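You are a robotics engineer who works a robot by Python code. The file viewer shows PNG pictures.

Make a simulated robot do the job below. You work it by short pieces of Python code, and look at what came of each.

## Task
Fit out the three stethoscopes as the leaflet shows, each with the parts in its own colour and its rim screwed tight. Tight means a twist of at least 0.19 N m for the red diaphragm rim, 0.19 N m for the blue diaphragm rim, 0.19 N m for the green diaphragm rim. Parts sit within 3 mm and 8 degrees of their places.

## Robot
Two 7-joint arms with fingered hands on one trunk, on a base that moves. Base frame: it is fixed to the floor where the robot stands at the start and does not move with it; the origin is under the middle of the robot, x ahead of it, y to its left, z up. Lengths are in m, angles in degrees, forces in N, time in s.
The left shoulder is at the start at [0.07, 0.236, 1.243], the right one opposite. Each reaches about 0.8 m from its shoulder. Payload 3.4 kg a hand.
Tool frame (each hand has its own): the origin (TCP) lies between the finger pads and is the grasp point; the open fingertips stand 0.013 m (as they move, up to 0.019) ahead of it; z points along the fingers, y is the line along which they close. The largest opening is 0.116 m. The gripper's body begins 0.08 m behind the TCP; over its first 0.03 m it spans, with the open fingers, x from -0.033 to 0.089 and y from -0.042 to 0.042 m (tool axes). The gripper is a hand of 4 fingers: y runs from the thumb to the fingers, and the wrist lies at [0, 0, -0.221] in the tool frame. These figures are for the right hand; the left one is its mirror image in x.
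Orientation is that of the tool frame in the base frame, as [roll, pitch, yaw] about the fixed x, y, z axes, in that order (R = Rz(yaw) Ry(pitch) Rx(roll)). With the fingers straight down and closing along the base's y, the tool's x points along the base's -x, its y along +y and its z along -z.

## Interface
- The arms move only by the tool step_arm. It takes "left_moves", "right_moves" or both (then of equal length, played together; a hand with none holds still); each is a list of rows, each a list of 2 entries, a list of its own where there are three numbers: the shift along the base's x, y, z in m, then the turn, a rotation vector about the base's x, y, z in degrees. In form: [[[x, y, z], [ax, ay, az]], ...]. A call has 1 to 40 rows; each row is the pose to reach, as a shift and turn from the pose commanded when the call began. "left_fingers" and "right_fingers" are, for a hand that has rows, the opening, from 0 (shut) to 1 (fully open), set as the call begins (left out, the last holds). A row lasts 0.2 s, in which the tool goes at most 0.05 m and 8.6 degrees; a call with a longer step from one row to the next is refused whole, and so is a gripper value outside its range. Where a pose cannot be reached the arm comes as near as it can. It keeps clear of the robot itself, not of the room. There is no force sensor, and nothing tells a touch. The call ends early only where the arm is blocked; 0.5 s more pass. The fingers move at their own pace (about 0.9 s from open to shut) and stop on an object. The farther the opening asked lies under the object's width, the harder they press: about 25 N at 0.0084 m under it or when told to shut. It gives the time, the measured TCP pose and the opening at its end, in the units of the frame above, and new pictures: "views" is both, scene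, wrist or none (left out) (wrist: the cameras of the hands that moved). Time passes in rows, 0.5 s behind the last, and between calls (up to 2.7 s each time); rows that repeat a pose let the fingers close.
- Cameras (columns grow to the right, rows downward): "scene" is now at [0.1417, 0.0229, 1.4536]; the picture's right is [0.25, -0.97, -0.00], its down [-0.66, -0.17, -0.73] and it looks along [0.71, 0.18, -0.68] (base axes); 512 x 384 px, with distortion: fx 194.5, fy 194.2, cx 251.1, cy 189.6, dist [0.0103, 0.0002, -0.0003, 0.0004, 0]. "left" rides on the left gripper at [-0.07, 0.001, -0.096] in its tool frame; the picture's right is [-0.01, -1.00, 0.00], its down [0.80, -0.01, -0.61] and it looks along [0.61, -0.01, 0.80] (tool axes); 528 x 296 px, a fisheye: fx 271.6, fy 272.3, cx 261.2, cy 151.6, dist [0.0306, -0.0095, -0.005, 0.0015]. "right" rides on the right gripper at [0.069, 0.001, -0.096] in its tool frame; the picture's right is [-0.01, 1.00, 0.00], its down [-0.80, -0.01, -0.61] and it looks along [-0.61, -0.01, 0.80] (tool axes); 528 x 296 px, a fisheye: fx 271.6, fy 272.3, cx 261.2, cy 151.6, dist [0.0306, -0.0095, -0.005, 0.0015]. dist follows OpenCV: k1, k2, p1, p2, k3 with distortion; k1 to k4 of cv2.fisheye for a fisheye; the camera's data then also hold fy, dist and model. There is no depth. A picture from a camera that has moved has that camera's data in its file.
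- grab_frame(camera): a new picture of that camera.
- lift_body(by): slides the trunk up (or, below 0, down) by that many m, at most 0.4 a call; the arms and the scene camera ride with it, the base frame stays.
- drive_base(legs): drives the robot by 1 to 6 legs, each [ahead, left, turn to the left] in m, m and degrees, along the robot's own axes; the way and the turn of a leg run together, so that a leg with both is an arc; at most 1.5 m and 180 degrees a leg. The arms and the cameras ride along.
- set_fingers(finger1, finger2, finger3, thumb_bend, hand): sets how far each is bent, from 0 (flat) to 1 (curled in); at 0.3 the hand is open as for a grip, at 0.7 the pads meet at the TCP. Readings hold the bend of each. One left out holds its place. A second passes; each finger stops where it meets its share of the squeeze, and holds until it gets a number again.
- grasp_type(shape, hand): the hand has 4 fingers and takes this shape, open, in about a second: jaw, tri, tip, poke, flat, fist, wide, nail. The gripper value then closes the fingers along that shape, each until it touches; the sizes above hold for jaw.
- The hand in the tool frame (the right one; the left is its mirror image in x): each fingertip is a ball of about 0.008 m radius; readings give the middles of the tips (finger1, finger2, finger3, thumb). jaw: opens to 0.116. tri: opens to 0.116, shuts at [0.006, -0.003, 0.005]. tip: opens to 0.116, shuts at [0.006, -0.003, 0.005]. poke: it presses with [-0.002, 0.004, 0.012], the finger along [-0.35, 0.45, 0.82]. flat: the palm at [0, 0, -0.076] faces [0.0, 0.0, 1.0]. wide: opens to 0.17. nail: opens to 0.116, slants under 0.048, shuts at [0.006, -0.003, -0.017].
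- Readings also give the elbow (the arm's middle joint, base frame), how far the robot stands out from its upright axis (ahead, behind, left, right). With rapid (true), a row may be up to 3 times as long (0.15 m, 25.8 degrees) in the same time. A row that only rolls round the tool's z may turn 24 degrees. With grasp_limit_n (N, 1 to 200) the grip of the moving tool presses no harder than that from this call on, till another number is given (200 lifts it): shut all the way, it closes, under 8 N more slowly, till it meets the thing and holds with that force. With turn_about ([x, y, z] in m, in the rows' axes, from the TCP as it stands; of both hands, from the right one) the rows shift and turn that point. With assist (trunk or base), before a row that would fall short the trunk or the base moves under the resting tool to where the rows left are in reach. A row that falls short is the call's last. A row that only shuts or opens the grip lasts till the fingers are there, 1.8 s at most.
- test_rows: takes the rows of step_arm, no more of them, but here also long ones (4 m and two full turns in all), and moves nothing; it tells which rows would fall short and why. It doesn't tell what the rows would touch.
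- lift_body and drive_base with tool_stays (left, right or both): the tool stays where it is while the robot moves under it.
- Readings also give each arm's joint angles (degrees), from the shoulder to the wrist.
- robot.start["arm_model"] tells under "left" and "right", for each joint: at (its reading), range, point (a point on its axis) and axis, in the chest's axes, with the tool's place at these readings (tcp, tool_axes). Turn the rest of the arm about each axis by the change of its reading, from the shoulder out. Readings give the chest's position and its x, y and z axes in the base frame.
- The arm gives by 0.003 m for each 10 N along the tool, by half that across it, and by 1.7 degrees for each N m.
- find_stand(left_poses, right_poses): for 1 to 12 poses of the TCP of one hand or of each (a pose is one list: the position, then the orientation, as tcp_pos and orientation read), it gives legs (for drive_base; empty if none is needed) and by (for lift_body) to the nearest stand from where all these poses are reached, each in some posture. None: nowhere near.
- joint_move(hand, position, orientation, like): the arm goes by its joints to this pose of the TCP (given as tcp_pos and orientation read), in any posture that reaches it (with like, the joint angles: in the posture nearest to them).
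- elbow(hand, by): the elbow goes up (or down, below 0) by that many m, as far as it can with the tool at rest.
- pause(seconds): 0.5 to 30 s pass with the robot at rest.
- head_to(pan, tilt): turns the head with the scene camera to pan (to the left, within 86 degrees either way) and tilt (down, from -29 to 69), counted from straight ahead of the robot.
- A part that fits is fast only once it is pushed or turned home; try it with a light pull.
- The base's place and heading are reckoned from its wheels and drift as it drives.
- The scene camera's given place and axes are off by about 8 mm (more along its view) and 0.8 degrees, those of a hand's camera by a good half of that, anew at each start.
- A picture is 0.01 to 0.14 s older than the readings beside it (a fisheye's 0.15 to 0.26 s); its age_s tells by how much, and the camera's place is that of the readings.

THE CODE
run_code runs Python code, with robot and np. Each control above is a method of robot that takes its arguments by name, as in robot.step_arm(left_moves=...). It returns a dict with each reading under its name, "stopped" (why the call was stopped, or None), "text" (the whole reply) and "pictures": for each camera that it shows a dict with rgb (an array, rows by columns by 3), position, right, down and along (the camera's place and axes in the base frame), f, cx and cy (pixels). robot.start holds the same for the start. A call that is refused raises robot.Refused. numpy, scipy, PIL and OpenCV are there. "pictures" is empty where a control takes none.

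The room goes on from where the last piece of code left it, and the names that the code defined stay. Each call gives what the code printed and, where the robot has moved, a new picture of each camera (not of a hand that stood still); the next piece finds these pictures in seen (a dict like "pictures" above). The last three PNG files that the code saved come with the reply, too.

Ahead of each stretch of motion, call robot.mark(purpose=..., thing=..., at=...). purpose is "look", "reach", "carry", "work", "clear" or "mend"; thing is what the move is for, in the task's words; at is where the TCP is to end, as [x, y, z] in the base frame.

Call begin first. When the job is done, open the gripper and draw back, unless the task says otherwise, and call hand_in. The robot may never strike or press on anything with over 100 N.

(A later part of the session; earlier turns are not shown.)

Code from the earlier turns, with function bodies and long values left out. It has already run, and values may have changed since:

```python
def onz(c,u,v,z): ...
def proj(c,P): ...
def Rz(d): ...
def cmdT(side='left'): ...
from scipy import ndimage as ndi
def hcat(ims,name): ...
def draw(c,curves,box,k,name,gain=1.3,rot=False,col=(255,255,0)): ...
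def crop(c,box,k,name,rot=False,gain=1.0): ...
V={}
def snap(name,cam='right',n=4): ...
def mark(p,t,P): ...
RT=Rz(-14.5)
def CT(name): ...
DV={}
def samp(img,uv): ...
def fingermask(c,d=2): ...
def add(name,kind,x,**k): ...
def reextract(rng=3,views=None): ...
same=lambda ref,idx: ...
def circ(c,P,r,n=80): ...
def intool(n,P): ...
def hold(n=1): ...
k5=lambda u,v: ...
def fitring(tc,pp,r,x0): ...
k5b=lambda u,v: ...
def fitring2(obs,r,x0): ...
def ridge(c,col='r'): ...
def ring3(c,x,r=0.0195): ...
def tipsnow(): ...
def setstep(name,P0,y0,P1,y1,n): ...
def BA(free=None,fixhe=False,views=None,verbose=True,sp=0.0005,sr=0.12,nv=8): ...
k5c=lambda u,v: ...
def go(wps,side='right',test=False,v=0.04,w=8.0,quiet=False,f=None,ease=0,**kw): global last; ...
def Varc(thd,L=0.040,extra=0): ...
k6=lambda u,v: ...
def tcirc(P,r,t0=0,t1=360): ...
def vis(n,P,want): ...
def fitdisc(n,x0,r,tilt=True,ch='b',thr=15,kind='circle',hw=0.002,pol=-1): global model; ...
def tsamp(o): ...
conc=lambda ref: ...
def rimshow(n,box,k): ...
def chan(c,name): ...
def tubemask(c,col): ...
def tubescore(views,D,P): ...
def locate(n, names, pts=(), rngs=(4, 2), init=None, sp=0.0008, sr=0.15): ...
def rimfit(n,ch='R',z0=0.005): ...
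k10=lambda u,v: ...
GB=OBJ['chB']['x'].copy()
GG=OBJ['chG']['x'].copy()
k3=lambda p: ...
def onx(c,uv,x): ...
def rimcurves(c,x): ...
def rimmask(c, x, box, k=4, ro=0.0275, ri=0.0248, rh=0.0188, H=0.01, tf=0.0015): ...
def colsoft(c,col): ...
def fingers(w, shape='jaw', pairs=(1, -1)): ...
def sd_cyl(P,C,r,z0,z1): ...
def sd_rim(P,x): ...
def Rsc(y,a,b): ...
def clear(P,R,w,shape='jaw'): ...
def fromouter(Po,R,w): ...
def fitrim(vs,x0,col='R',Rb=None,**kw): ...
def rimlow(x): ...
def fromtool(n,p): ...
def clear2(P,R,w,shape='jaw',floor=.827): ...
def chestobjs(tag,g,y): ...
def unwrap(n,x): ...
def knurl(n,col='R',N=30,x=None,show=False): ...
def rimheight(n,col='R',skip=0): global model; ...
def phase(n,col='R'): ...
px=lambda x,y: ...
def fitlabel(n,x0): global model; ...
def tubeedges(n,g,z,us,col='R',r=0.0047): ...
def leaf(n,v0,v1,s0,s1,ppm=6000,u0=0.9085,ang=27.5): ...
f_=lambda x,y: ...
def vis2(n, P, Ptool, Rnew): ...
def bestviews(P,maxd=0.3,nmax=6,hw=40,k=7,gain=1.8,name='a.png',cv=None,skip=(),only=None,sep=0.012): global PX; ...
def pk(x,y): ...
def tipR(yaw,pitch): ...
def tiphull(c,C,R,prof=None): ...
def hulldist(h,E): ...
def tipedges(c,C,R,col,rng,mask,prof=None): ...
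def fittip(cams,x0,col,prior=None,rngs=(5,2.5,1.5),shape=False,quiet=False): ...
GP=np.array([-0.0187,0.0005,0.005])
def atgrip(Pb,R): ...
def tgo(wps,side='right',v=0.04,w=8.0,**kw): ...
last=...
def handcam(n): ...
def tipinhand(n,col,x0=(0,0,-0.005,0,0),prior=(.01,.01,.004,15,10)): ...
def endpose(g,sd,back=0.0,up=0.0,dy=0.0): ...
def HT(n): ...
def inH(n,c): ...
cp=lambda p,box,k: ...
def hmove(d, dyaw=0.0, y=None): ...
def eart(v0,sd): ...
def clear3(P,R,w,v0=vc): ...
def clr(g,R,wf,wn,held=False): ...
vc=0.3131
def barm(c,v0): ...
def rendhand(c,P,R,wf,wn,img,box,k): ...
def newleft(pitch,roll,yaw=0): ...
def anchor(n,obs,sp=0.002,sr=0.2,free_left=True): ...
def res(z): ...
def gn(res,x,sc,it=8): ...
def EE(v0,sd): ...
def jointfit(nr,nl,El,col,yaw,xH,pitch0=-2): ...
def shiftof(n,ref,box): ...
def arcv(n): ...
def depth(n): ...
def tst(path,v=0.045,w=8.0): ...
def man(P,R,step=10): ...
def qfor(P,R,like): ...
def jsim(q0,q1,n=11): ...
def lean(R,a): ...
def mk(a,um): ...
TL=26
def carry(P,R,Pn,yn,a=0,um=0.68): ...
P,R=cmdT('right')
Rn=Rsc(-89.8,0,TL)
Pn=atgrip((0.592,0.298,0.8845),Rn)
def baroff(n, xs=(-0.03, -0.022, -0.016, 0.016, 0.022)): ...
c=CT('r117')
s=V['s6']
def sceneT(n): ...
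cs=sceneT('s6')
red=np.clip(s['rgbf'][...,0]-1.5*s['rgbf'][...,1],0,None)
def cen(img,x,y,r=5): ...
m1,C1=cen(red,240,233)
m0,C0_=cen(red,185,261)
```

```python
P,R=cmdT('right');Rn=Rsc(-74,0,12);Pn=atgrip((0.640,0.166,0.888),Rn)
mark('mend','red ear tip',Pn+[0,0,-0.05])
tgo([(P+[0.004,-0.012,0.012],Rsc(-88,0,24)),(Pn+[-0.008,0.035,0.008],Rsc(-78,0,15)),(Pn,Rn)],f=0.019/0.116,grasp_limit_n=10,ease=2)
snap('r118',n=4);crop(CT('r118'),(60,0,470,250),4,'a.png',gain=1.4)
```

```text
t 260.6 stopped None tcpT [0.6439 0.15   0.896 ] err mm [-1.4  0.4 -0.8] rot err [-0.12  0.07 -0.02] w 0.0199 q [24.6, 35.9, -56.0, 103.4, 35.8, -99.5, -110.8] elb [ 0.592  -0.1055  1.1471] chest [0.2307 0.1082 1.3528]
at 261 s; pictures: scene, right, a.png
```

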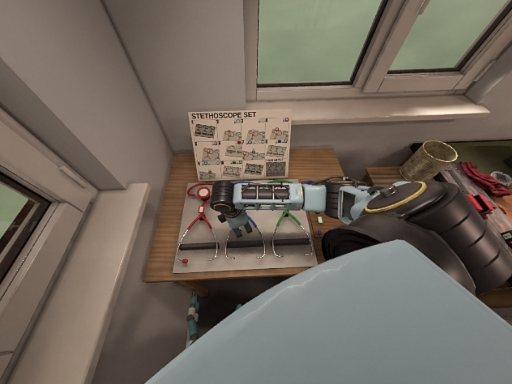

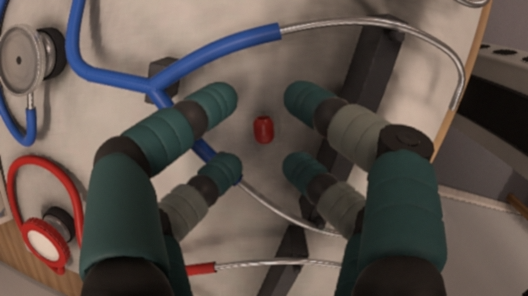

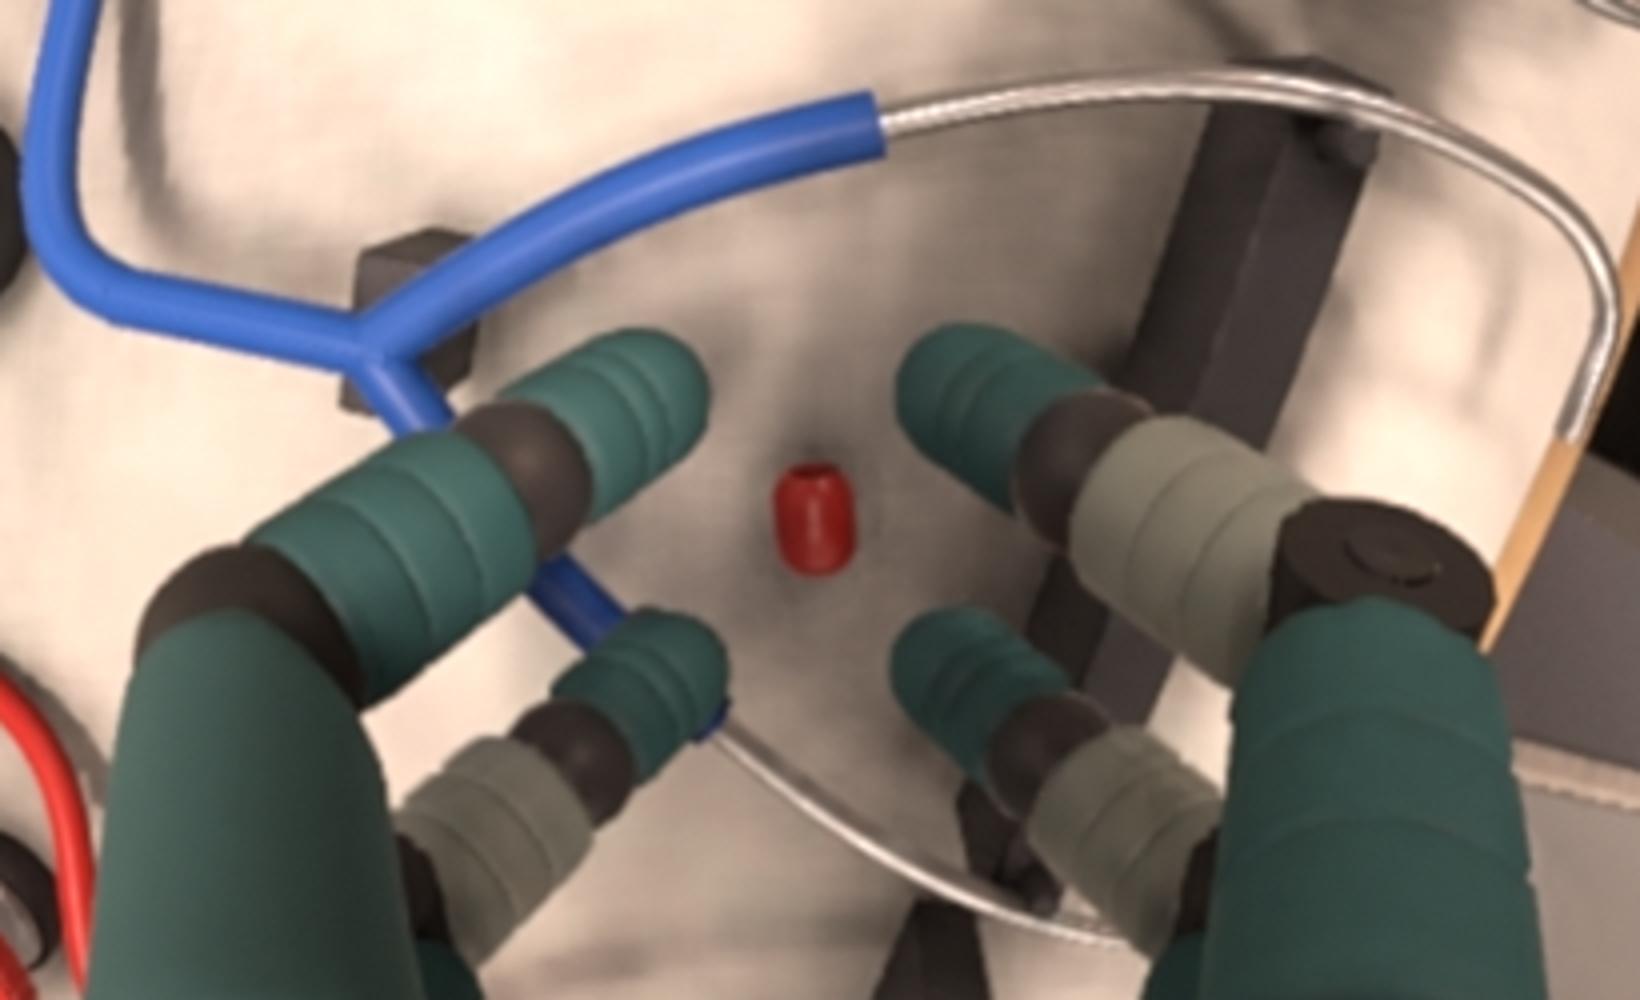

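```python
n='r118';c=CT(n);q=lambda p:cp(p,(60,0),4)
x=fittip([c],(0.641,0.163,0.834,-72,0),'R',prior=(.01,.01,.0003,15,2))
legR=np.array([onz(c,*q(p),0.8675) for p in [(370,345),(450,290),(550,226),(650,183),(760,147),(880,124)]]);print(legR)
legL=np.array([onz(c,*q(p),0.8675) for p in [(370,345),(420,420),(560,580),(600,620),(718,722)]]);print(legL)
print('metal',np.array([onz(c,*q(p),0.8672) for p in [(1000,103),(1150,84),(1300,87),(1450,135),(1570,215),(1605,310),(1570,440),(800,795),(900,865),(1000,917)]]))
print('bar',np.array([onz(c,*q(p),0.865) for p in [(1278,120),(1185,390),(1105,640),(1375,170),(1268,440),(1165,700)]]))
print('block',np.array([onz(c,*q(p),0.863) for p in [(358,252),(435,228),(340,405)]]))
print(x,HT(n)[1])
```

```text
tip [639.6 166.2 834. ] [-69.68  -0.05   1.     1.  ] [48] med 0.11
[[0.7076 0.1445 0.8675]
 [0.6976 0.1349 0.8675]
 [0.6861 0.1239 0.8675]
 [0.6749 0.1157 0.8675]
 [0.6627 0.1081 0.8675]
 [0.6493 0.1014 0.8675]]
[[0.7076 0.1445 0.8675]
 [0.6989 0.1533 0.8675]
 [0.6756 0.1717 0.8675]
 [0.6688 0.1764 0.8675]
 [0.6487 0.1883 0.8675]]
metal [[0.6358 0.0945 0.8672]
 [0.6182 0.0858 0.8672]
 [0.5987 0.0786 0.8672]
 [0.5748 0.0754 0.8672]
 [0.5503 0.0773 0.8672]
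 [0.5373 0.0875 0.8672]
 [0.534  0.1083 0.8672]
 [0.6334 0.1981 0.8672]
 [0.6142 0.2074 0.8672]
 [0.5941 0.2142 0.8672]]
bar [[0.5993 0.0836 0.865 ]
 [0.5991 0.1227 0.865 ]
 [0.5963 0.1615 0.865 ]
 [0.5831 0.0844 0.865 ]
 [0.5843 0.1256 0.865 ]
 [0.5828 0.1687 0.865 ]]
block [[0.713  0.1333 0.863 ]
 [0.7025 0.128  0.863 ]
 [0.7126 0.1555 0.863 ]]
[  0.6396   0.1662   0.834  -69.6756  -0.0478   1.       1.    ] [0.641  0.166  0.8885]
at 261 s; pictures: none, as the robot has not moved
```

```python
from scipy.spatial import cKDTree
vb=0.1448
leg=np.array([[0.7076,0],[0.6983,0.0092],[0.6861,0.0201],[0.6753,0.028],[0.6627,0.036],[0.649,0.0435]]);tt=np.linspace(0,5,60);leg=np.stack([np.interp(tt,np.arange(6),leg[:,i]) for i in (0,1)],1)
def obst(v0):
    L=np.vstack([np.c_[leg[:,0],v0+sd*leg[:,1],0.8675+0*tt] for sd in (1,-1)]+[np.c_[np.linspace(.7076,.755,30),v0+np.zeros(30),0.8675+np.zeros(30)]])
    Mt=np.vstack([eart(v0,sd) for sd in (1,-1)]);return cKDTree(L),cKDTree(Mt)
KL,KM=obst(vb)
def sdbox(X,c_,h): d=np.abs(X-c_)-h;return np.minimum(d.max(1),0)+np.linalg.norm(np.maximum(d,0),axis=1)
def fing2(wf,wn):
    return np.vstack([fingers(wf,pairs=(-1,)),fingers(wn,pairs=(1,))])
def clrB(g,R,S,full=False):
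    X=atgrip(g,R)+S[:,:3]@R.T;r=S[:,3]
    d=np.stack([KL.query(X)[0]-.0046,KM.query(X)[0]-.0026,sdbox(X,[0.591,vb,0.846],[0.007,0.074,0.019]),sdbox(X,[0.703,vb,0.845],[0.011,0.011,0.018])])-r
    return (d.min(),np.unravel_index(d.argmin(),d.shape)[0],tuple(S[np.unravel_index(d.argmin(),d.shape)[1],4:])) if full else d.min()
tp2=np.array([0.6396,0.1662,0.8385]);out=[]
def wid(y): a=np.radians(y+69.7);return 2*np.hypot(0.00695*np.cos(a),0.009*np.sin(a))
for y in range(-180,180,10):
    best=[]
    for wn in ('same',0.0):
        w=wid(y)+0.001;S=fing2(w,w if wn=='same' else wn)
        b=max((clrB(tp2,Rsc(y,0,t),S),t) for t in range(4,66,4));best.append((round(b[0]*1e3,1),b[1],clrB(tp2,Rsc(y,0,b[1]),S,True)[1:]))
    print(y,[(float(a),b,int(c_[0]),[int(k) for k in c_[1]]) for a,b,c_ in best])
```

```text
-180 [(-1.0, 32, 0, [-1, -1]), (-1.0, 32, 0, [-1, -1])]
-170 [(-2.8, 36, 0, [-1, -1]), (-1.3, 32, 0, [-1, -1])]
-160 [(-2.6, 40, 0, [-1, -1]), (-1.5, 32, 1, [-1, 1])]
-150 [(-2.3, 40, 2, [1, 1]), (-0.5, 40, 0, [-1, -1])]
-140 [(-5.2, 36, 1, [-1, 1]), (-5.2, 36, 1, [-1, 1])]
-130 [(-1.2, 64, 0, [-1, -1]), (-1.2, 64, 0, [-1, -1])]
-120 [(2.0, 64, 0, [-1, -1]), (2.0, 64, 0, [-1, -1])]
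-110 [(0.5, 64, 1, [-1, 1]), (0.5, 64, 1, [-1, 1])]
-100 [(-2.9, 64, 1, [-1, 1]), (-2.9, 64, 1, [-1, 1])]
-90 [(-5.6, 36, 2, [-1, 1]), (-5.6, 36, 2, [-1, 1])]
-80 [(-5.2, 28, 2, [-1, 1]), (-5.2, 28, 2, [-1, 1])]
-70 [(-4.9, 24, 0, [-1, -1]), (-4.9, 24, 0, [-1, -1])]
-60 [(-4.6, 24, 2, [-1, 1]), (-4.6, 24, 2, [-1, 1])]
-50 [(-5.7, 28, 0, [1, -1]), (-3.4, 24, 2, [-1, 1])]
-40 [(-7.7, 36, 0, [1, -1]), (-3.6, 28, 0, [1, -1])]
-30 [(-4.9, 4, 0, [1, -1]), (-5.6, 32, 0, [1, -1])]
-20 [(-3.7, 8, 1, [-1, -1]), (-6.4, 40, 0, [1, -1])]
-10 [(-4.8, 4, 1, [-1, -1]), (-4.8, 4, 1, [-1, -1])]
0 [(-6.8, 4, 1, [-1, -1]), (-6.8, 4, 1, [-1, -1])]
10 [(-6.8, 48, 0, [1, -1]), (-8.9, 32, 1, [-1, -1])]
20 [(-2.5, 32, 1, [-1, -1]), (-4.3, 24, 1, [-1, -1])]
30 [(-3.8, 28, 0, [1, 1]), (-7.0, 28, 0, [1, 1])]
40 [(-7.7, 36, 2, [-1, -1]), (-9.6, 40, 0, [1, 1])]
50 [(-6.9, 4, 0, [1, 1]), (-6.4, 4, 0, [1, 1])]
60 [(-1.3, 4, 0, [1, 1]), (-2.0, 4, 0, [1, 1])]
70 [(-4.8, 4, 1, [1, -1]), (-4.4, 4, 1, [1, -1])]
80 [(-6.5, 28, 2, [-1, -1]), (-7.9, 32, 0, [1, 1])]
90 [(-3.0, 16, 1, [1, -1]), (-4.9, 24, 1, [1, -1])]
100 [(-3.1, 32, 0, [1, 1]), (-4.3, 24, 0, [-1, 1])]
110 [(-7.0, 44, 0, [-1, 1]), (-7.1, 52, 1, [1, 1])]
120 [(-9.3, 56, 0, [-1, 1]), (-9.3, 56, 0, [-1, 1])]
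130 [(-9.2, 12, 0, [-1, 1]), (-8.5, 4, 0, [-1, 1])]
140 [(-6.9, 24, 0, [-1, 1]), (-4.9, 44, 0, [-1, 1])]
150 [(-6.0, 48, 0, [-1, -1]), (-2.2, 40, 0, [-1, 1])]
160 [(-4.5, 40, 1, [1, 1]), (-0.9, 36, 0, [-1, 1])]
170 [(-2.1, 36, 1, [1, 1]), (-1.3, 36, 0, [-1, -1])]
at 261 s; pictures: none, as the robot has not moved
```

```python
import time;t0=time.time()
# distance field of the blue fixture
gu=np.arange(0.55,0.76,0.002);gv=np.arange(0.02,0.28,0.002);gz=np.arange(0.826,0.91,0.002)
X=np.stack(np.meshgrid(gu,gv,gz,indexing='ij'),-1).reshape(-1,3)
D=np.min([KL.query(X)[0]-.0046,KM.query(X)[0]-.0026,sdbox(X,[0.591,vb,0.846],[0.007,0.074,0.019]),sdbox(X,[0.703,vb,0.845],[0.011,0.011,0.018])],0).reshape(len(gu),len(gv),len(gz))
def DF(X): return ndi.map_coordinates(D,((X.reshape(-1,3)-[gu[0],gv[0],gz[0]])/0.002).T,order=1,mode='nearest').reshape(X.shape[:-1])
us=np.arange(0.612,0.672,0.004);vs=np.arange(0.116,0.18,0.004);GG_=np.stack(np.meshgrid(us,vs,[0.8385],indexing='ij'),-1).reshape(-1,3)
res={}
for y in range(-180,180,10):
    w=wid(y)+0.001;S=fing2(w,w)
    for t in range(4,46,4):
        R=Rsc(y,0,t);off=(S[:,:3]-GP)@R.T;k=off[:,2]<0.06
        m=np.min([(DF(GG_[:,None]+off[k][None]+[0,0,h])-S[k,3]).min(1) for h in (0,0.008,0.016,0.024,0.032)],0);res[(y,t)]=m
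keys=list(res);A=np.array([res[k] for k in keys])
for name,sel in (('side',lambda y:abs((y+70+90)%180-90)<=21),('any',lambda y:True)):
    idx=[i for i,k in enumerate(keys) if sel(k[0])];b=A[idx].max(0).reshape(len(us),len(vs));a=A[idx].argmax(0).reshape(len(us),len(vs))
    print(name,'v:',' '.join('%4d'%round(v*1e3) for v in vs))
    for i,u in enumerate(us): print('  %3d '%round(u*1e3),' '.join('%4.0f'%(x*1e3) for x in b[i]),keys[idx[a[i,b[i].argmax()]]])
print(time.time()-t0)
```

```text
side v:  116  120  124  128  132  136  140  144  148  152  156  160  164  168  172  176
  612   -10  -10  -10  -10   -9   -9   -9   -9   -9   -9   -9   -9   -9   -9  -10  -13 (130, 44)
  616    -9   -9   -8   -8   -8   -8   -8   -8   -8   -8   -8   -8   -8   -9  -11  -11 (130, 36)
  620    -8   -8   -8   -8   -8   -8   -8   -8   -8   -8   -8   -8   -8   -9   -9  -10 (130, 12)
  624    -9  -10  -10  -10   -8   -8   -8   -8   -8   -8   -8   -8   -8   -8   -9  -10 (120, 44)
  628    -7   -7   -8   -8   -7   -7   -6   -6   -6   -6   -6   -6   -6   -7   -7   -8 (-50, 4)
  632    -5   -5   -6   -6   -5   -5   -4   -3   -3   -2   -2   -5   -6   -5   -6   -8 (120, 44)
  636    -1   -1   -4   -4   -4   -2   -1   -1   -1   -2   -5   -4   -4   -4   -6   -6 (120, 40)
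  640     2    2   -2   -3   -2   -1   -1   -2   -3   -5   -5   -3   -3   -3   -5   -7 (-60, 4)
  644     3    4    1   -2   -1   -1   -2   -4   -5   -6   -3   -3   -3   -5   -6   -9 (-60, 4)
  648     1    4    3   -0   -2   -3   -4   -6   -7   -4   -4   -4   -5   -7   -9   -8 (-60, 8)
  652    -1    3    2   -0   -3   -5   -4   -7   -6   -4   -5   -6   -8   -8   -9   -7 (-60, 12)
  656    -3    0   -1   -2   -5   -6   -5   -5   -4   -5   -7   -8   -9   -9   -8   -5 (-60, 12)
  660    -5   -2   -3   -4   -6   -8   -8   -7   -8   -8   -9   -9   -9   -9   -6   -3 (-60, 16)
  664    -7   -5   -5   -7   -8  -10   -9   -9   -9  -10  -10  -10   -9   -7   -4   -1 (130, 44)
  668    -6   -7   -8   -9  -10  -10  -10  -11  -10  -11  -10   -9   -8   -5   -2   -3 (130, 24)
  672    -4   -7   -9   -9  -11  -10  -10  -10  -10  -10  -10   -9   -6   -3   -3   -1 (-50, 44)
any v:  116  120  124  128  132  136  140  144  148  152  156  160  164  168  172  176
  612    -8   -8   -7   -5   -2   -1   -1   -1   -1   -1   -1   -3   -6   -8   -8   -8 (-180, 4)
  616    -7   -5   -7   -6   -5   -4   -3   -2   -2   -4   -4   -5   -5   -5   -7   -8 (0, 16)
  620    -6   -4   -5   -5   -5   -4   -2   -1   -2   -3   -5   -5   -5   -4   -6   -7 (0, 24)
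  624    -6   -4   -4   -6   -6   -4   -2    0   -2   -3   -5   -6   -3   -4   -6   -8 (0, 28)
  628    -6   -3   -4   -5   -6   -4   -2    1   -2   -4   -5   -5   -4   -3   -6   -7 (0, 32)
  632    -5   -4   -2   -4   -5   -3   -1    1   -1   -2   -2   -4   -3   -4   -6   -4 (0, 36)
  636    -1   -1   -2   -3   -4   -2   -1    0   -1   -2   -3   -4   -2   -3   -3   -2 (0, 40)
  640     2    2   -2   -3   -2   -1   -1   -0   -2   -1   -2   -2   -2    0    0    0 (-60, 4)
  644     3    4    1   -2   -1   -1   -2   -3   -4   -3   -2   -2   -1    3    4    1 (-60, 4)
  648     1    4    3   -0   -2   -3   -4   -5   -6   -4   -3   -1    2    4    3   -1 (-60, 8)
  652    -1    3    2   -0   -3   -5   -4   -7   -6   -4   -4   -1    1    2    1   -3 (-60, 12)
  656    -3    0   -1   -2   -5   -6   -5   -5   -4   -5   -6   -4   -1   -0   -2   -3 (-60, 12)
  660    -2   -2   -3   -4   -6   -7   -8   -7   -8   -7   -6   -5   -4   -3   -4   -1 (-20, 36)
  664     0   -3   -5   -7   -8   -8   -9   -9   -9   -8   -8   -8   -6   -5   -2    1 (-30, 36)
  668     2   -1   -4   -7   -9  -10  -10   -9  -10  -10   -9   -9   -6   -3   -0    2 (-150, 4)
  672     5    1   -2   -5   -8  -10  -10  -10  -10  -10   -9   -7   -5   -2    1    4 (-150, 4)
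8.664881467819214
at 261 s; pictures: none, as the robot has not moved
```

```python
GN=np.array([0.019,0.0005,0.005])
def wid(y): a=np.radians(y+69.7);return 2*(np.sqrt(0.01495**2-(0.0023*np.cos(a))**2)+0.0023*abs(np.sin(a))-0.008)
out=[]
for y in range(-140,-99,3):
  for b in (-2,-5,-8,-11):
    for a in (-4,0,4):
      R=Rsc(y,a,b);RH=Rz(y)
      for dx in (-0.002,-0.001,0,0.001,0.002):
        for dy in (-0.004,-0.002,0,0.002,0.004):
            w=wid(y)+0.0005+2*abs(dy);S=fing2(w,w);g=tp2+RH@[dx,dy,0];off=(S[:,:3]-GN)@R.T;k=off[:,2]<0.06
            m=min((DF(g+off[k]+[0,0,h])-S[k,3]).min() for h in (0,0.012,0.024));out.append((round(m*1e3,1),y,a,b,dx,dy,round(w,4)))
out.sort(reverse=True)
for o in out[:6]:print(o)
for sel in (lambda o:o[2]==0,lambda o:o[2]==0 and o[5]==0,lambda o:o[2]==0 and o[5]==0 and o[4]==0):
    print([o for o in out if sel(o)][:4])
```

```text
(np.float64(2.7), -119, -4, -2, -0.002, 0, np.float64(0.0177))
(np.float64(2.6), -119, -4, -2, -0.002, 0.002, np.float64(0.0217))
(np.float64(2.3), -119, -4, -2, -0.001, 0.002, np.float64(0.0217))
(np.float64(1.9), -119, -4, -2, -0.002, -0.002, np.float64(0.0217))
(np.float64(1.8), -116, -4, -2, -0.002, 0.002, np.float64(0.0216))
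(np.float64(1.8), -116, -4, -2, -0.002, 0, np.float64(0.0176))
[(np.float64(1.8), -119, 0, -2, -0.002, 0.004, np.float64(0.0257)), (np.float64(1.8), -119, 0, -2, -0.002, 0.002, np.float64(0.0217)), (np.float64(1.8), -119, 0, -2, -0.002, 0, np.float64(0.0177)), (np.float64(1.6), -122, 0, -2, -0.002, 0.004, np.float64(0.0259))]
[(np.float64(1.8), -119, 0, -2, -0.002, 0, np.float64(0.0177)), (np.float64(1.4), -119, 0, -2, -0.001, 0, np.float64(0.0177)), (np.float64(1.1), -116, 0, -2, -0.002, 0, np.float64(0.0176)), (np.float64(1.1), -119, 0, -5, -0.002, 0, np.float64(0.0177))]
[(np.float64(0.5), -119, 0, -2, 0, 0, np.float64(0.0177)), (np.float64(-0.3), -116, 0, -2, 0, 0, np.float64(0.0176)), (np.float64(-0.8), -119, 0, -5, 0, 0, np.float64(0.0177)), (np.float64(-1.1), -122, 0, -2, 0, 0, np.float64(0.0179))]
at 261 s; pictures: none, as the robot has not moved
```

```python
GF=GP.copy();GP=GN.copy();TL=-2
Rn=Rsc(-119,0,-2);g=np.array([0.6396,0.1662,0.881])+Rz(-119)@[-0.0012,0,0];Pn=atgrip(g,Rn);P,R=cmdT('right')
print(DF(Pn+fing2(.019,.019)[:,:3]@Rn.T-[0,0,0]).min())
tgo([((P+Pn)/2+[0,0,0.003],Rsc(-97,0,5)),(Pn,Rn)],ease=2)
snap('r119',n=4);c=CT('r119')
x=fittip([c],(0.6396,0.1662,0.834,-70,0),'R',prior=(.01,.01,.0003,15,2));print(HT('r119')[1],g)
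Lg=[proj(c,np.c_[leg[:,0],vb+sd*leg[:,1],0.8675+0*tt]) for sd in (1,-1)]+[proj(c,eart(vb,sd)) for sd in (1,-1)]
draw(c,Lg+[tiphull(c,x[:3],tipR(*x[3:5]))],(100,0,430,250),4,'a.png',gain=1.4)
```

```text
0.00994895034040774
t 262.7 stopped None tcpT [0.6498 0.1831 0.8873] err mm [ 0.  -0.3  0.6] rot err [-0.31  0.06 -0.1 ] w 0.0199 q [13.9, 31.6, -41.9, 103.1, 32.1, -90.1, -75.4] elb [ 0.5521 -0.1135  1.1209] chest [0.2306 0.1081 1.3533]
tip [639.8 166.  834. ] [-70.06   0.3    1.     1.  ] [48] med 0.2
[0.6403 0.1671 0.8798] [0.6402 0.1672 0.881 ]
at 263 s; pictures: scene, right, a.png
```

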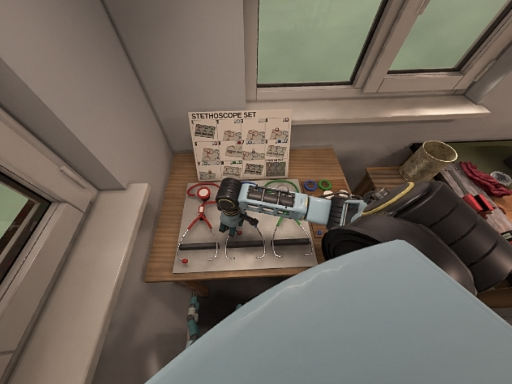

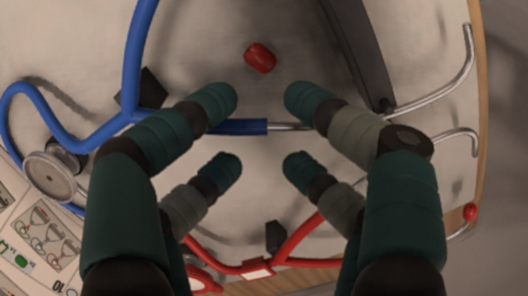

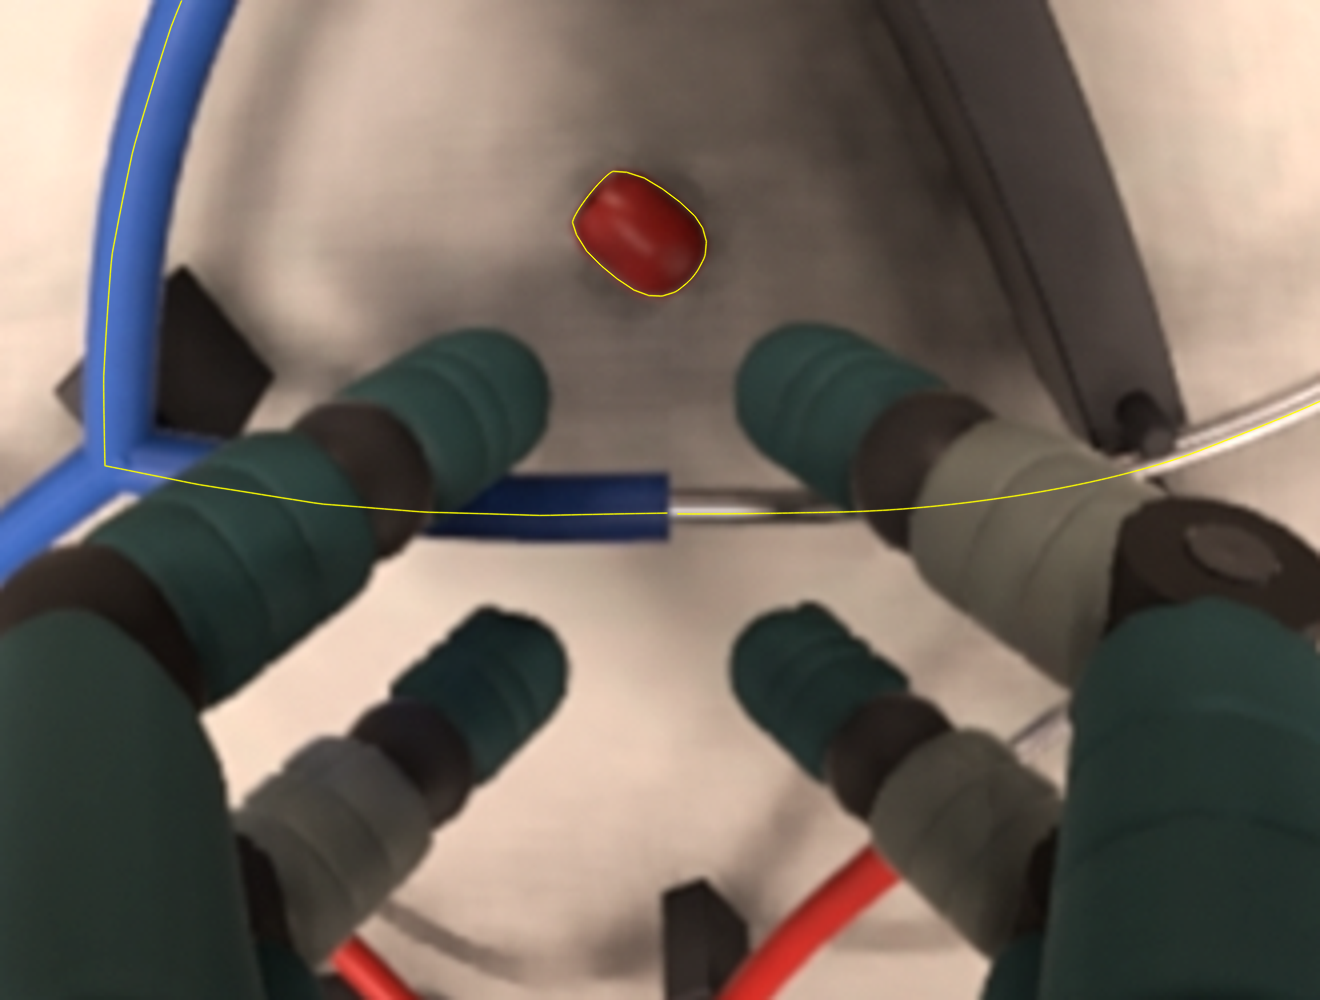

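```python
P,R=cmdT('right')
tgo([(P+[-0.0002,-0.0005,-0.016],R),(P+[-0.0002,-0.0005,-0.032],R),(P+[-0.0002,-0.0005,-0.0422],R)],ease=2)
snap('r120',n=4);c=CT('r120')
x=fittip([c],(0.6396,0.1662,0.834,-70,0),'R',prior=(.01,.01,.0003,15,2));RH,pH=HT('r120');print(pH,np.round(RH.T@(x[:3]-pH)*1e3,1),last['right_fingertips'])
draw(c,[tiphull(c,x[:3],tipR(*x[3:5]))],(100,0,430,250),4,'a.png',gain=1.9)
```

```text
t 264.0 stopped None tcpT [0.6487 0.1842 0.8462] err mm [-0.9  1.2  1.7] rot err [0. 0. 0.] w 0.021 q [13.1, 30.0, -43.7, 95.9, 30.3, -83.2, -77.1] elb [ 0.5458 -0.1035  1.1183] chest [0.2311 0.109  1.3535]
tip [639.7 165.2 834.1] [-69.01  -0.3    1.     1.  ] [48] med 0.25
[0.6403 0.1665 0.8403] [ 1.5  0.1 -6.2] [[0.0183, 0.0169, 0.0035], [-0.0188, 0.0184, 0.0042], [-0.0188, -0.0181, 0.0042], [0.0186, -0.0184, 0.0035]]
at 264 s; pictures: scene, right, a.png
```

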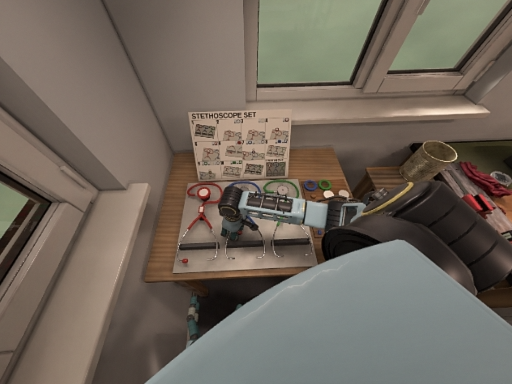

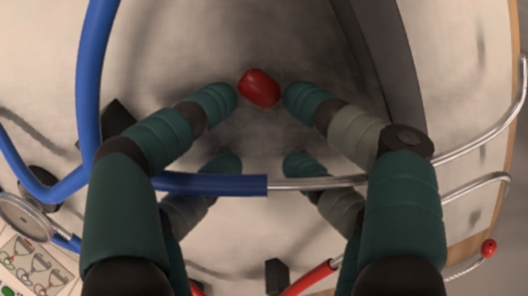

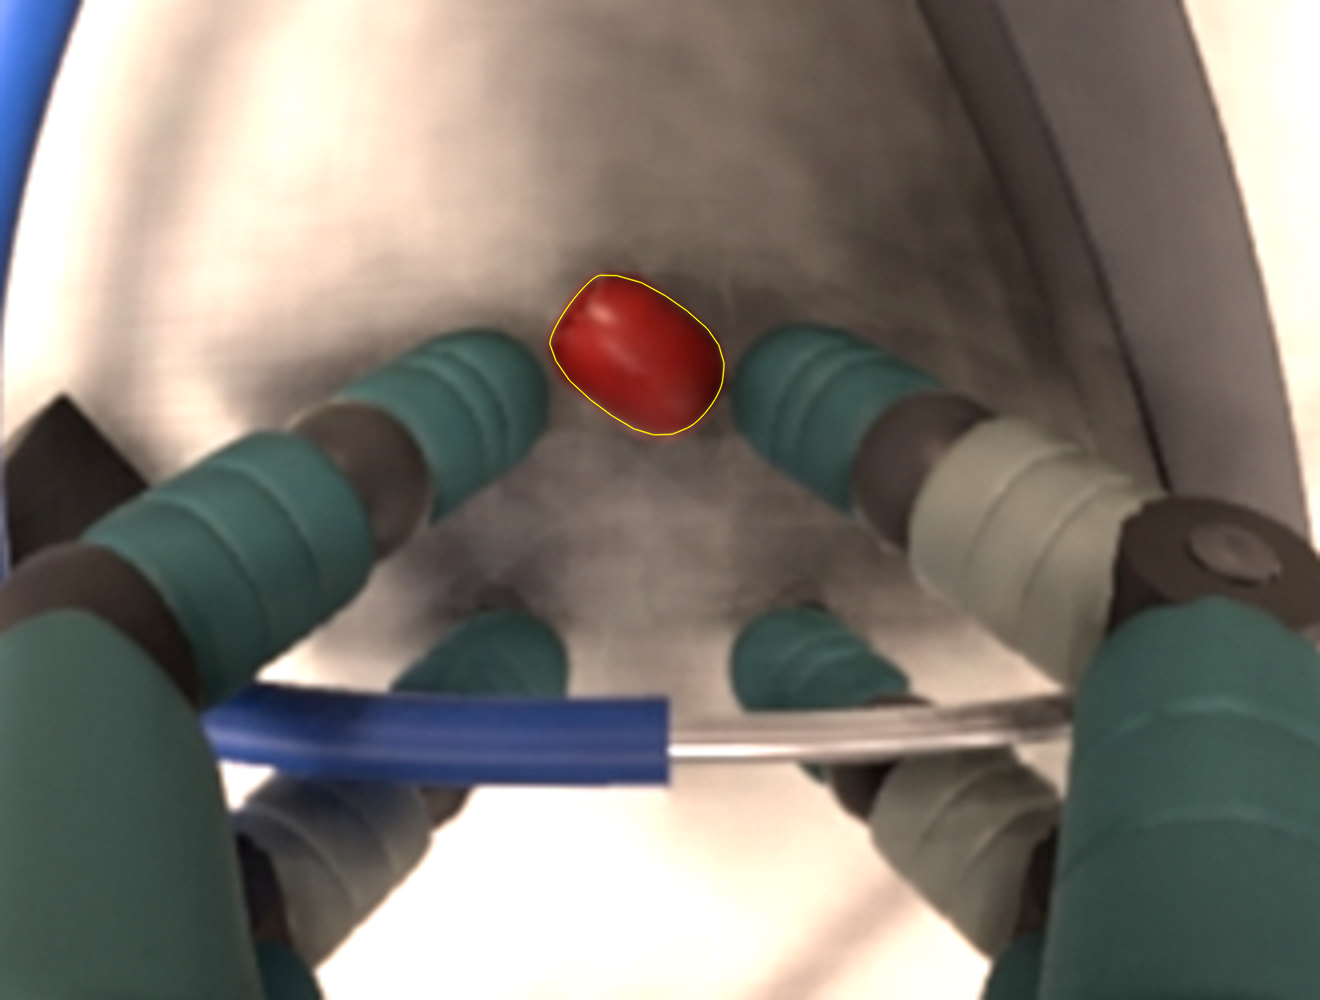

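```python
P,R=cmdT('right');RH=Rz(-119)
tgo([(P+RH@[0.001,0,0]+[0,0,-0.0012],R)],ease=1)
snap('r121',n=4);c=CT('r121')
for n in ('r120','r121'):
    x=fittip([handcam(n)],(0.0015,0,-0.0055,50,0),'R',prior=(.01,.01,.0003,15,2));a=V[n]['rgbf'];b=(a[160:210,245:262,2]-a[160:210,245:262,0]).mean(1).clip(0)**2;print(n,'sleeve row',(b*np.arange(160,210)).sum()/b.sum(),proj(handcam(n),x[:3]),HT(n)[1])
hcat([crop(CT(n),(200,50,330,210),5,None,gain=1.9) for n in ('r120','r121')],'a.png');print(last['right_fingertips'])
```

```text
t 264.6 stopped None tcpT [0.6489 0.1839 0.8464] err mm [-0.1  1.8  3.1] rot err [-0.14 -0.04 -0.  ] w 0.0189 q [13.1, 30.0, -43.8, 95.9, 30.2, -83.2, -77.1] elb [ 0.5458 -0.1035  1.1183] chest [0.2308 0.1089 1.3535]
tip [ 1.9  0.1 -5.5] [49.91 -0.19  1.    1.  ] [48] med 0.21
r120 sleeve row 184.52951749206585 [[259.7597  88.8453]] [0.6403 0.1665 0.8403]
tip [ 1.7 -0.1 -5.5] [49.75  0.22  1.    1.  ] [48] med 0.21
r121 sleeve row 184.73621235944668 [[260.3149  89.1265]] [0.6402 0.1672 0.8396]
[[0.0191, 0.0175, 0.0046], [-0.0185, 0.0182, 0.0049], [-0.0188, -0.0181, 0.0042], [0.0191, -0.0173, 0.005]]
at 265 s; pictures: scene, a.png
```

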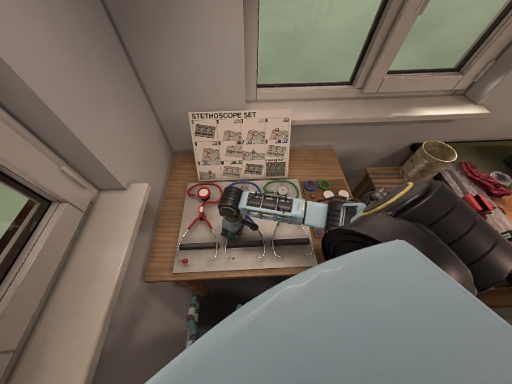

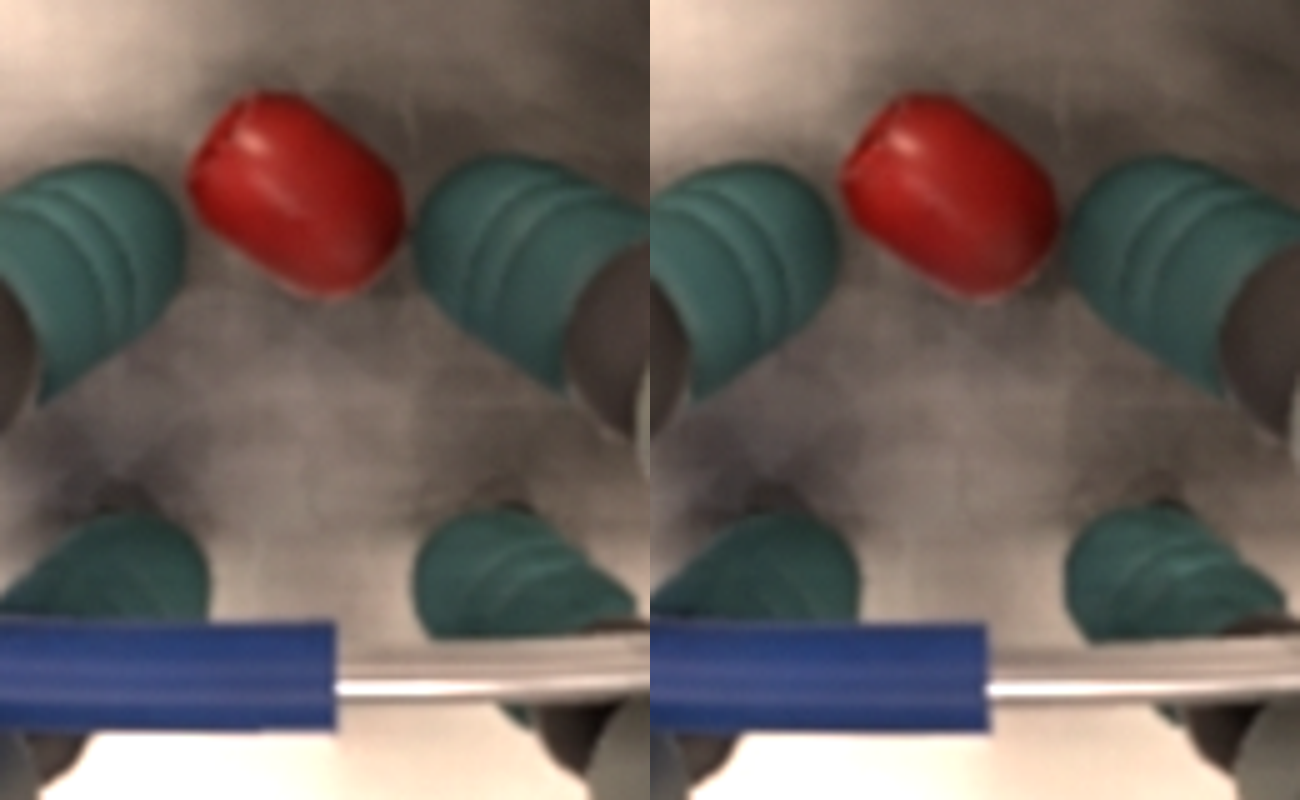

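```python
P,R=cmdT('right')
tgo([(P+RH@[0.0006,0,0]+[0,0,0.0024],R)],ease=1)
snap('r122',n=4)
for n in ('r122',):
    x=fittip([handcam(n)],(0.0005,0,-0.0055,50,0),'R',prior=(.01,.01,.0003,15,2));a=V[n]['rgbf'];b=(a[160:210,245:262,2]-a[160:210,245:262,0]).mean(1).clip(0)**2;print(n,'sleeve row',(b*np.arange(160,210)).sum()/b.sum(),proj(handcam(n),x[:3]),HT(n)[1])
hcat([crop(CT(n),(200,50,330,210),5,None,gain=1.9) for n in ('r121','r122')],'a.png');print(last['right_fingertips'])
```

```text
t 265.3 stopped None tcpT [0.648  0.1821 0.8461] err mm [-0.7  0.6  0.4] rot err [-0.09  0.05  0.  ] w 0.019 q [12.9, 30.3, -43.7, 96.4, 30.3, -83.2, -77.1] elb [ 0.5496 -0.1103  1.1171] chest [0.2312 0.1089 1.3533]
tip [ 0.8 -0.6 -5.6] [49.39  0.27  1.    1.  ] [48] med 0.25
r122 sleeve row 185.86607855213296 [[261.5305  90.9051]] [0.6388 0.1654 0.8413]
[[0.0192, 0.0176, 0.0056], [-0.0185, 0.0182, 0.0049], [-0.0188, -0.0181, 0.0042], [0.0173, -0.0172, 0.005]]
at 265 s; pictures: scene, a.png
```

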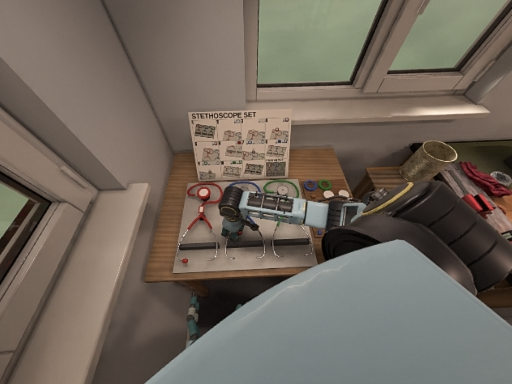

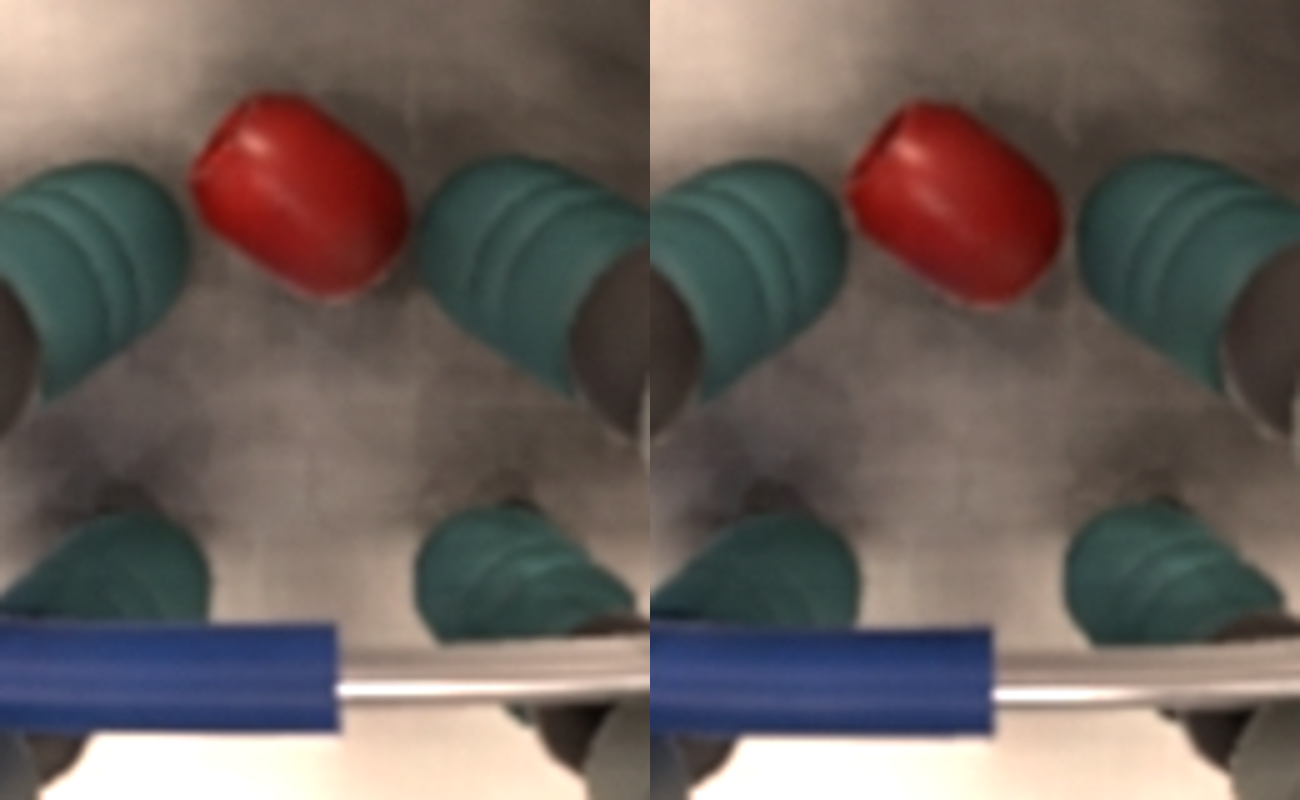

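```python
P,R=cmdT('right');Rn=Rsc(-139.4,0,-4);gb=np.array([0.5908,0.148,0.8775]);Pn=atgrip(gb,Rn)
path=[(P+[0,0,0.006],R),(P+[0,0,0.018],R),(P+[0,0,0.034],R),(P+[-0.004,-0.002,0.05],Rsc(-123,0,-3)),(Pn+[0.014,0.006,0.012],Rsc(-135,0,-4),0.03),(Pn+[0.002,0.001,0.007],Rn),(Pn,Rn)]
print(tst(path))
tgo([(P+[0,0,-0.0005],R)],f=0.009/0.116,grasp_limit_n=1);print(last['right_fingertips'])
snap('r123',n=1)
x=fittip([handcam('r123')],(0.0005,0,-0.0055,50,0),'R',prior=(.01,.01,.0003,15,2))
if abs(x[0])<0.0028 and last['right_fingertips'][0][1]-last['right_fingertips'][3][1]>0.026:
    mark('mend','red ear tip',Pn);tgo(path,ease=1);snap('r124',n=3);print(last['right_fingertips'])
    hcat([crop(CT(n),(200,20,330,210),5,None,gain=1.9) for n in ('r123','r124')],'a.png')
else: hcat([crop(CT(n),(200,50,330,210),5,None,gain=1.9) for n in ('r122','r123')],'a.png')
```

```text
(8, 'every row is in reach')
t 266.1 stopped None tcpT [0.648  0.1817 0.8462] err mm [-0.7  0.2  1. ] rot err [-0.09  0.05  0.  ] w 0.0142 q [12.9, 30.3, -43.7, 96.3, 30.3, -83.2, -77.1] elb [ 0.5496 -0.1103  1.1171] chest [0.2311 0.1087 1.3534]
[[0.0199, 0.0171, 0.0049], [-0.0195, 0.0141, 0.0041], [-0.019, -0.0152, 0.0036], [0.0182, -0.0155, 0.0052]]
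tip [ 0.7 -0.8 -5.6] [49.55  0.2   1.    1.  ] [39] med 0.27
t 268.3 stopped None tcpT [0.6043 0.1602 0.8839] err mm [-1.   0.5  0.1] rot err [ 0.14 -0.01  0.21] w 0.013 q [2.3, 33.5, -39.5, 114.0, 24.3, -89.5, -52.4] elb [ 0.5184 -0.1461  1.1149] chest [0.2315 0.1087 1.3534]
[[0.0199, 0.0171, 0.0049], [-0.0187, 0.0129, 0.0037], [-0.0186, -0.014, 0.0038], [0.0182, -0.0155, 0.0052]]
at 268 s; pictures: scene, right, a.png
```

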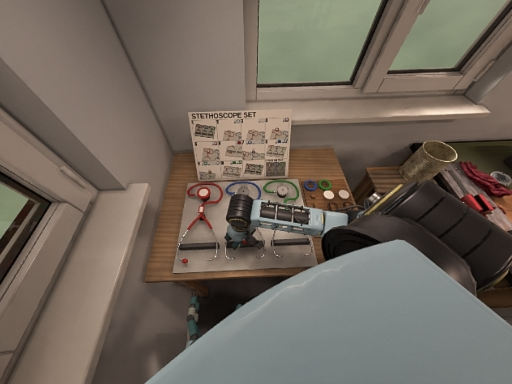

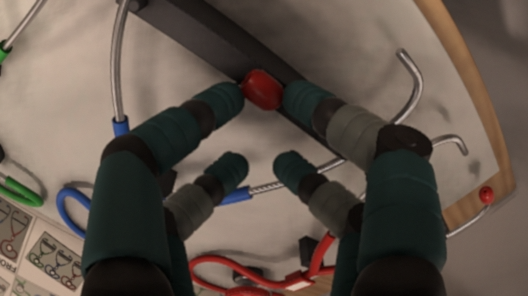

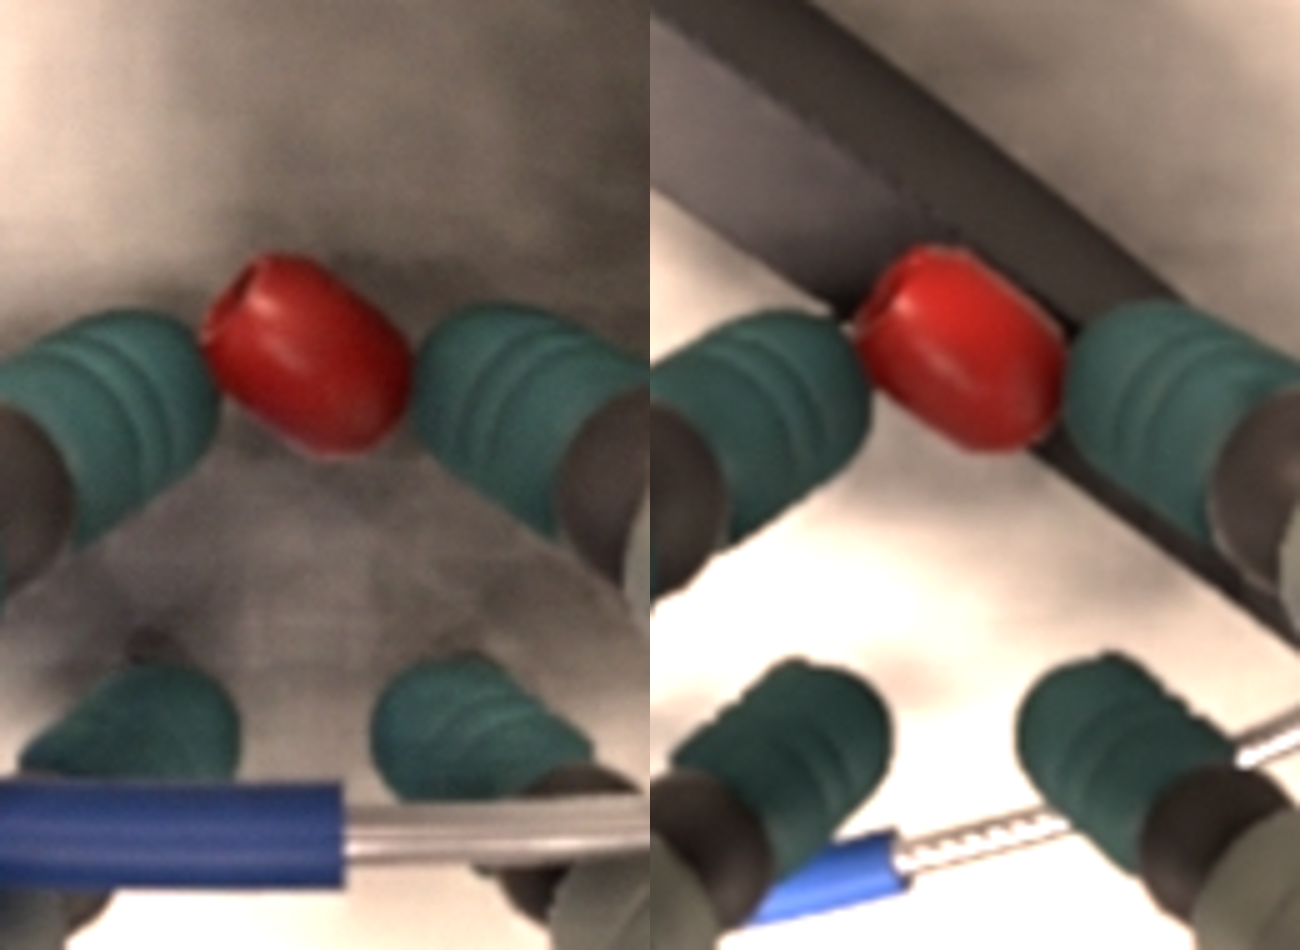

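```python
TL=-4;snap('r125',n=3);n='r125';c=CT(n)
x=fittip([c],(0.591,0.148,0.872,-90,0),'R',prior=(.01,.01,.0003,15,5));RH,pH=HT(n);print(pH,RH.T@(x[:3]-pH))
q=lambda p:cp((p[0]-650,p[1]),(200,20),5)
print('bar edge +u',[onz(c,*q(p),0.865) for p in [(650,188),(830,305),(1040,452),(1290,643)]])
print('bar edge -u',[onz(c,*q(p),0.865) for p in [(660,25),(800,118),(920,205)]])
hcat([crop(CT(n),(200,20,330,150),5,None,gain=1.9) for n in ('r124','r125')],'a.png')
```

```text
tip [588.2 147.6 871.9] [-92.21  -0.24   1.     1.  ] [40] med 0.33
[0.5893 0.1473 0.8776] [ 0.0006 -0.0009 -0.0056]
bar edge +u [array([0.5952, 0.1184, 0.865 ]), array([0.5946, 0.1375, 0.865 ]), array([0.5943, 0.1624, 0.865 ]), array([0.5946, 0.1995, 0.865 ])]
bar edge -u [array([0.5827, 0.1108, 0.865 ]), array([0.5822, 0.1248, 0.865 ]), array([0.5821, 0.1376, 0.865 ])]
at 268 s; pictures: a.png
```

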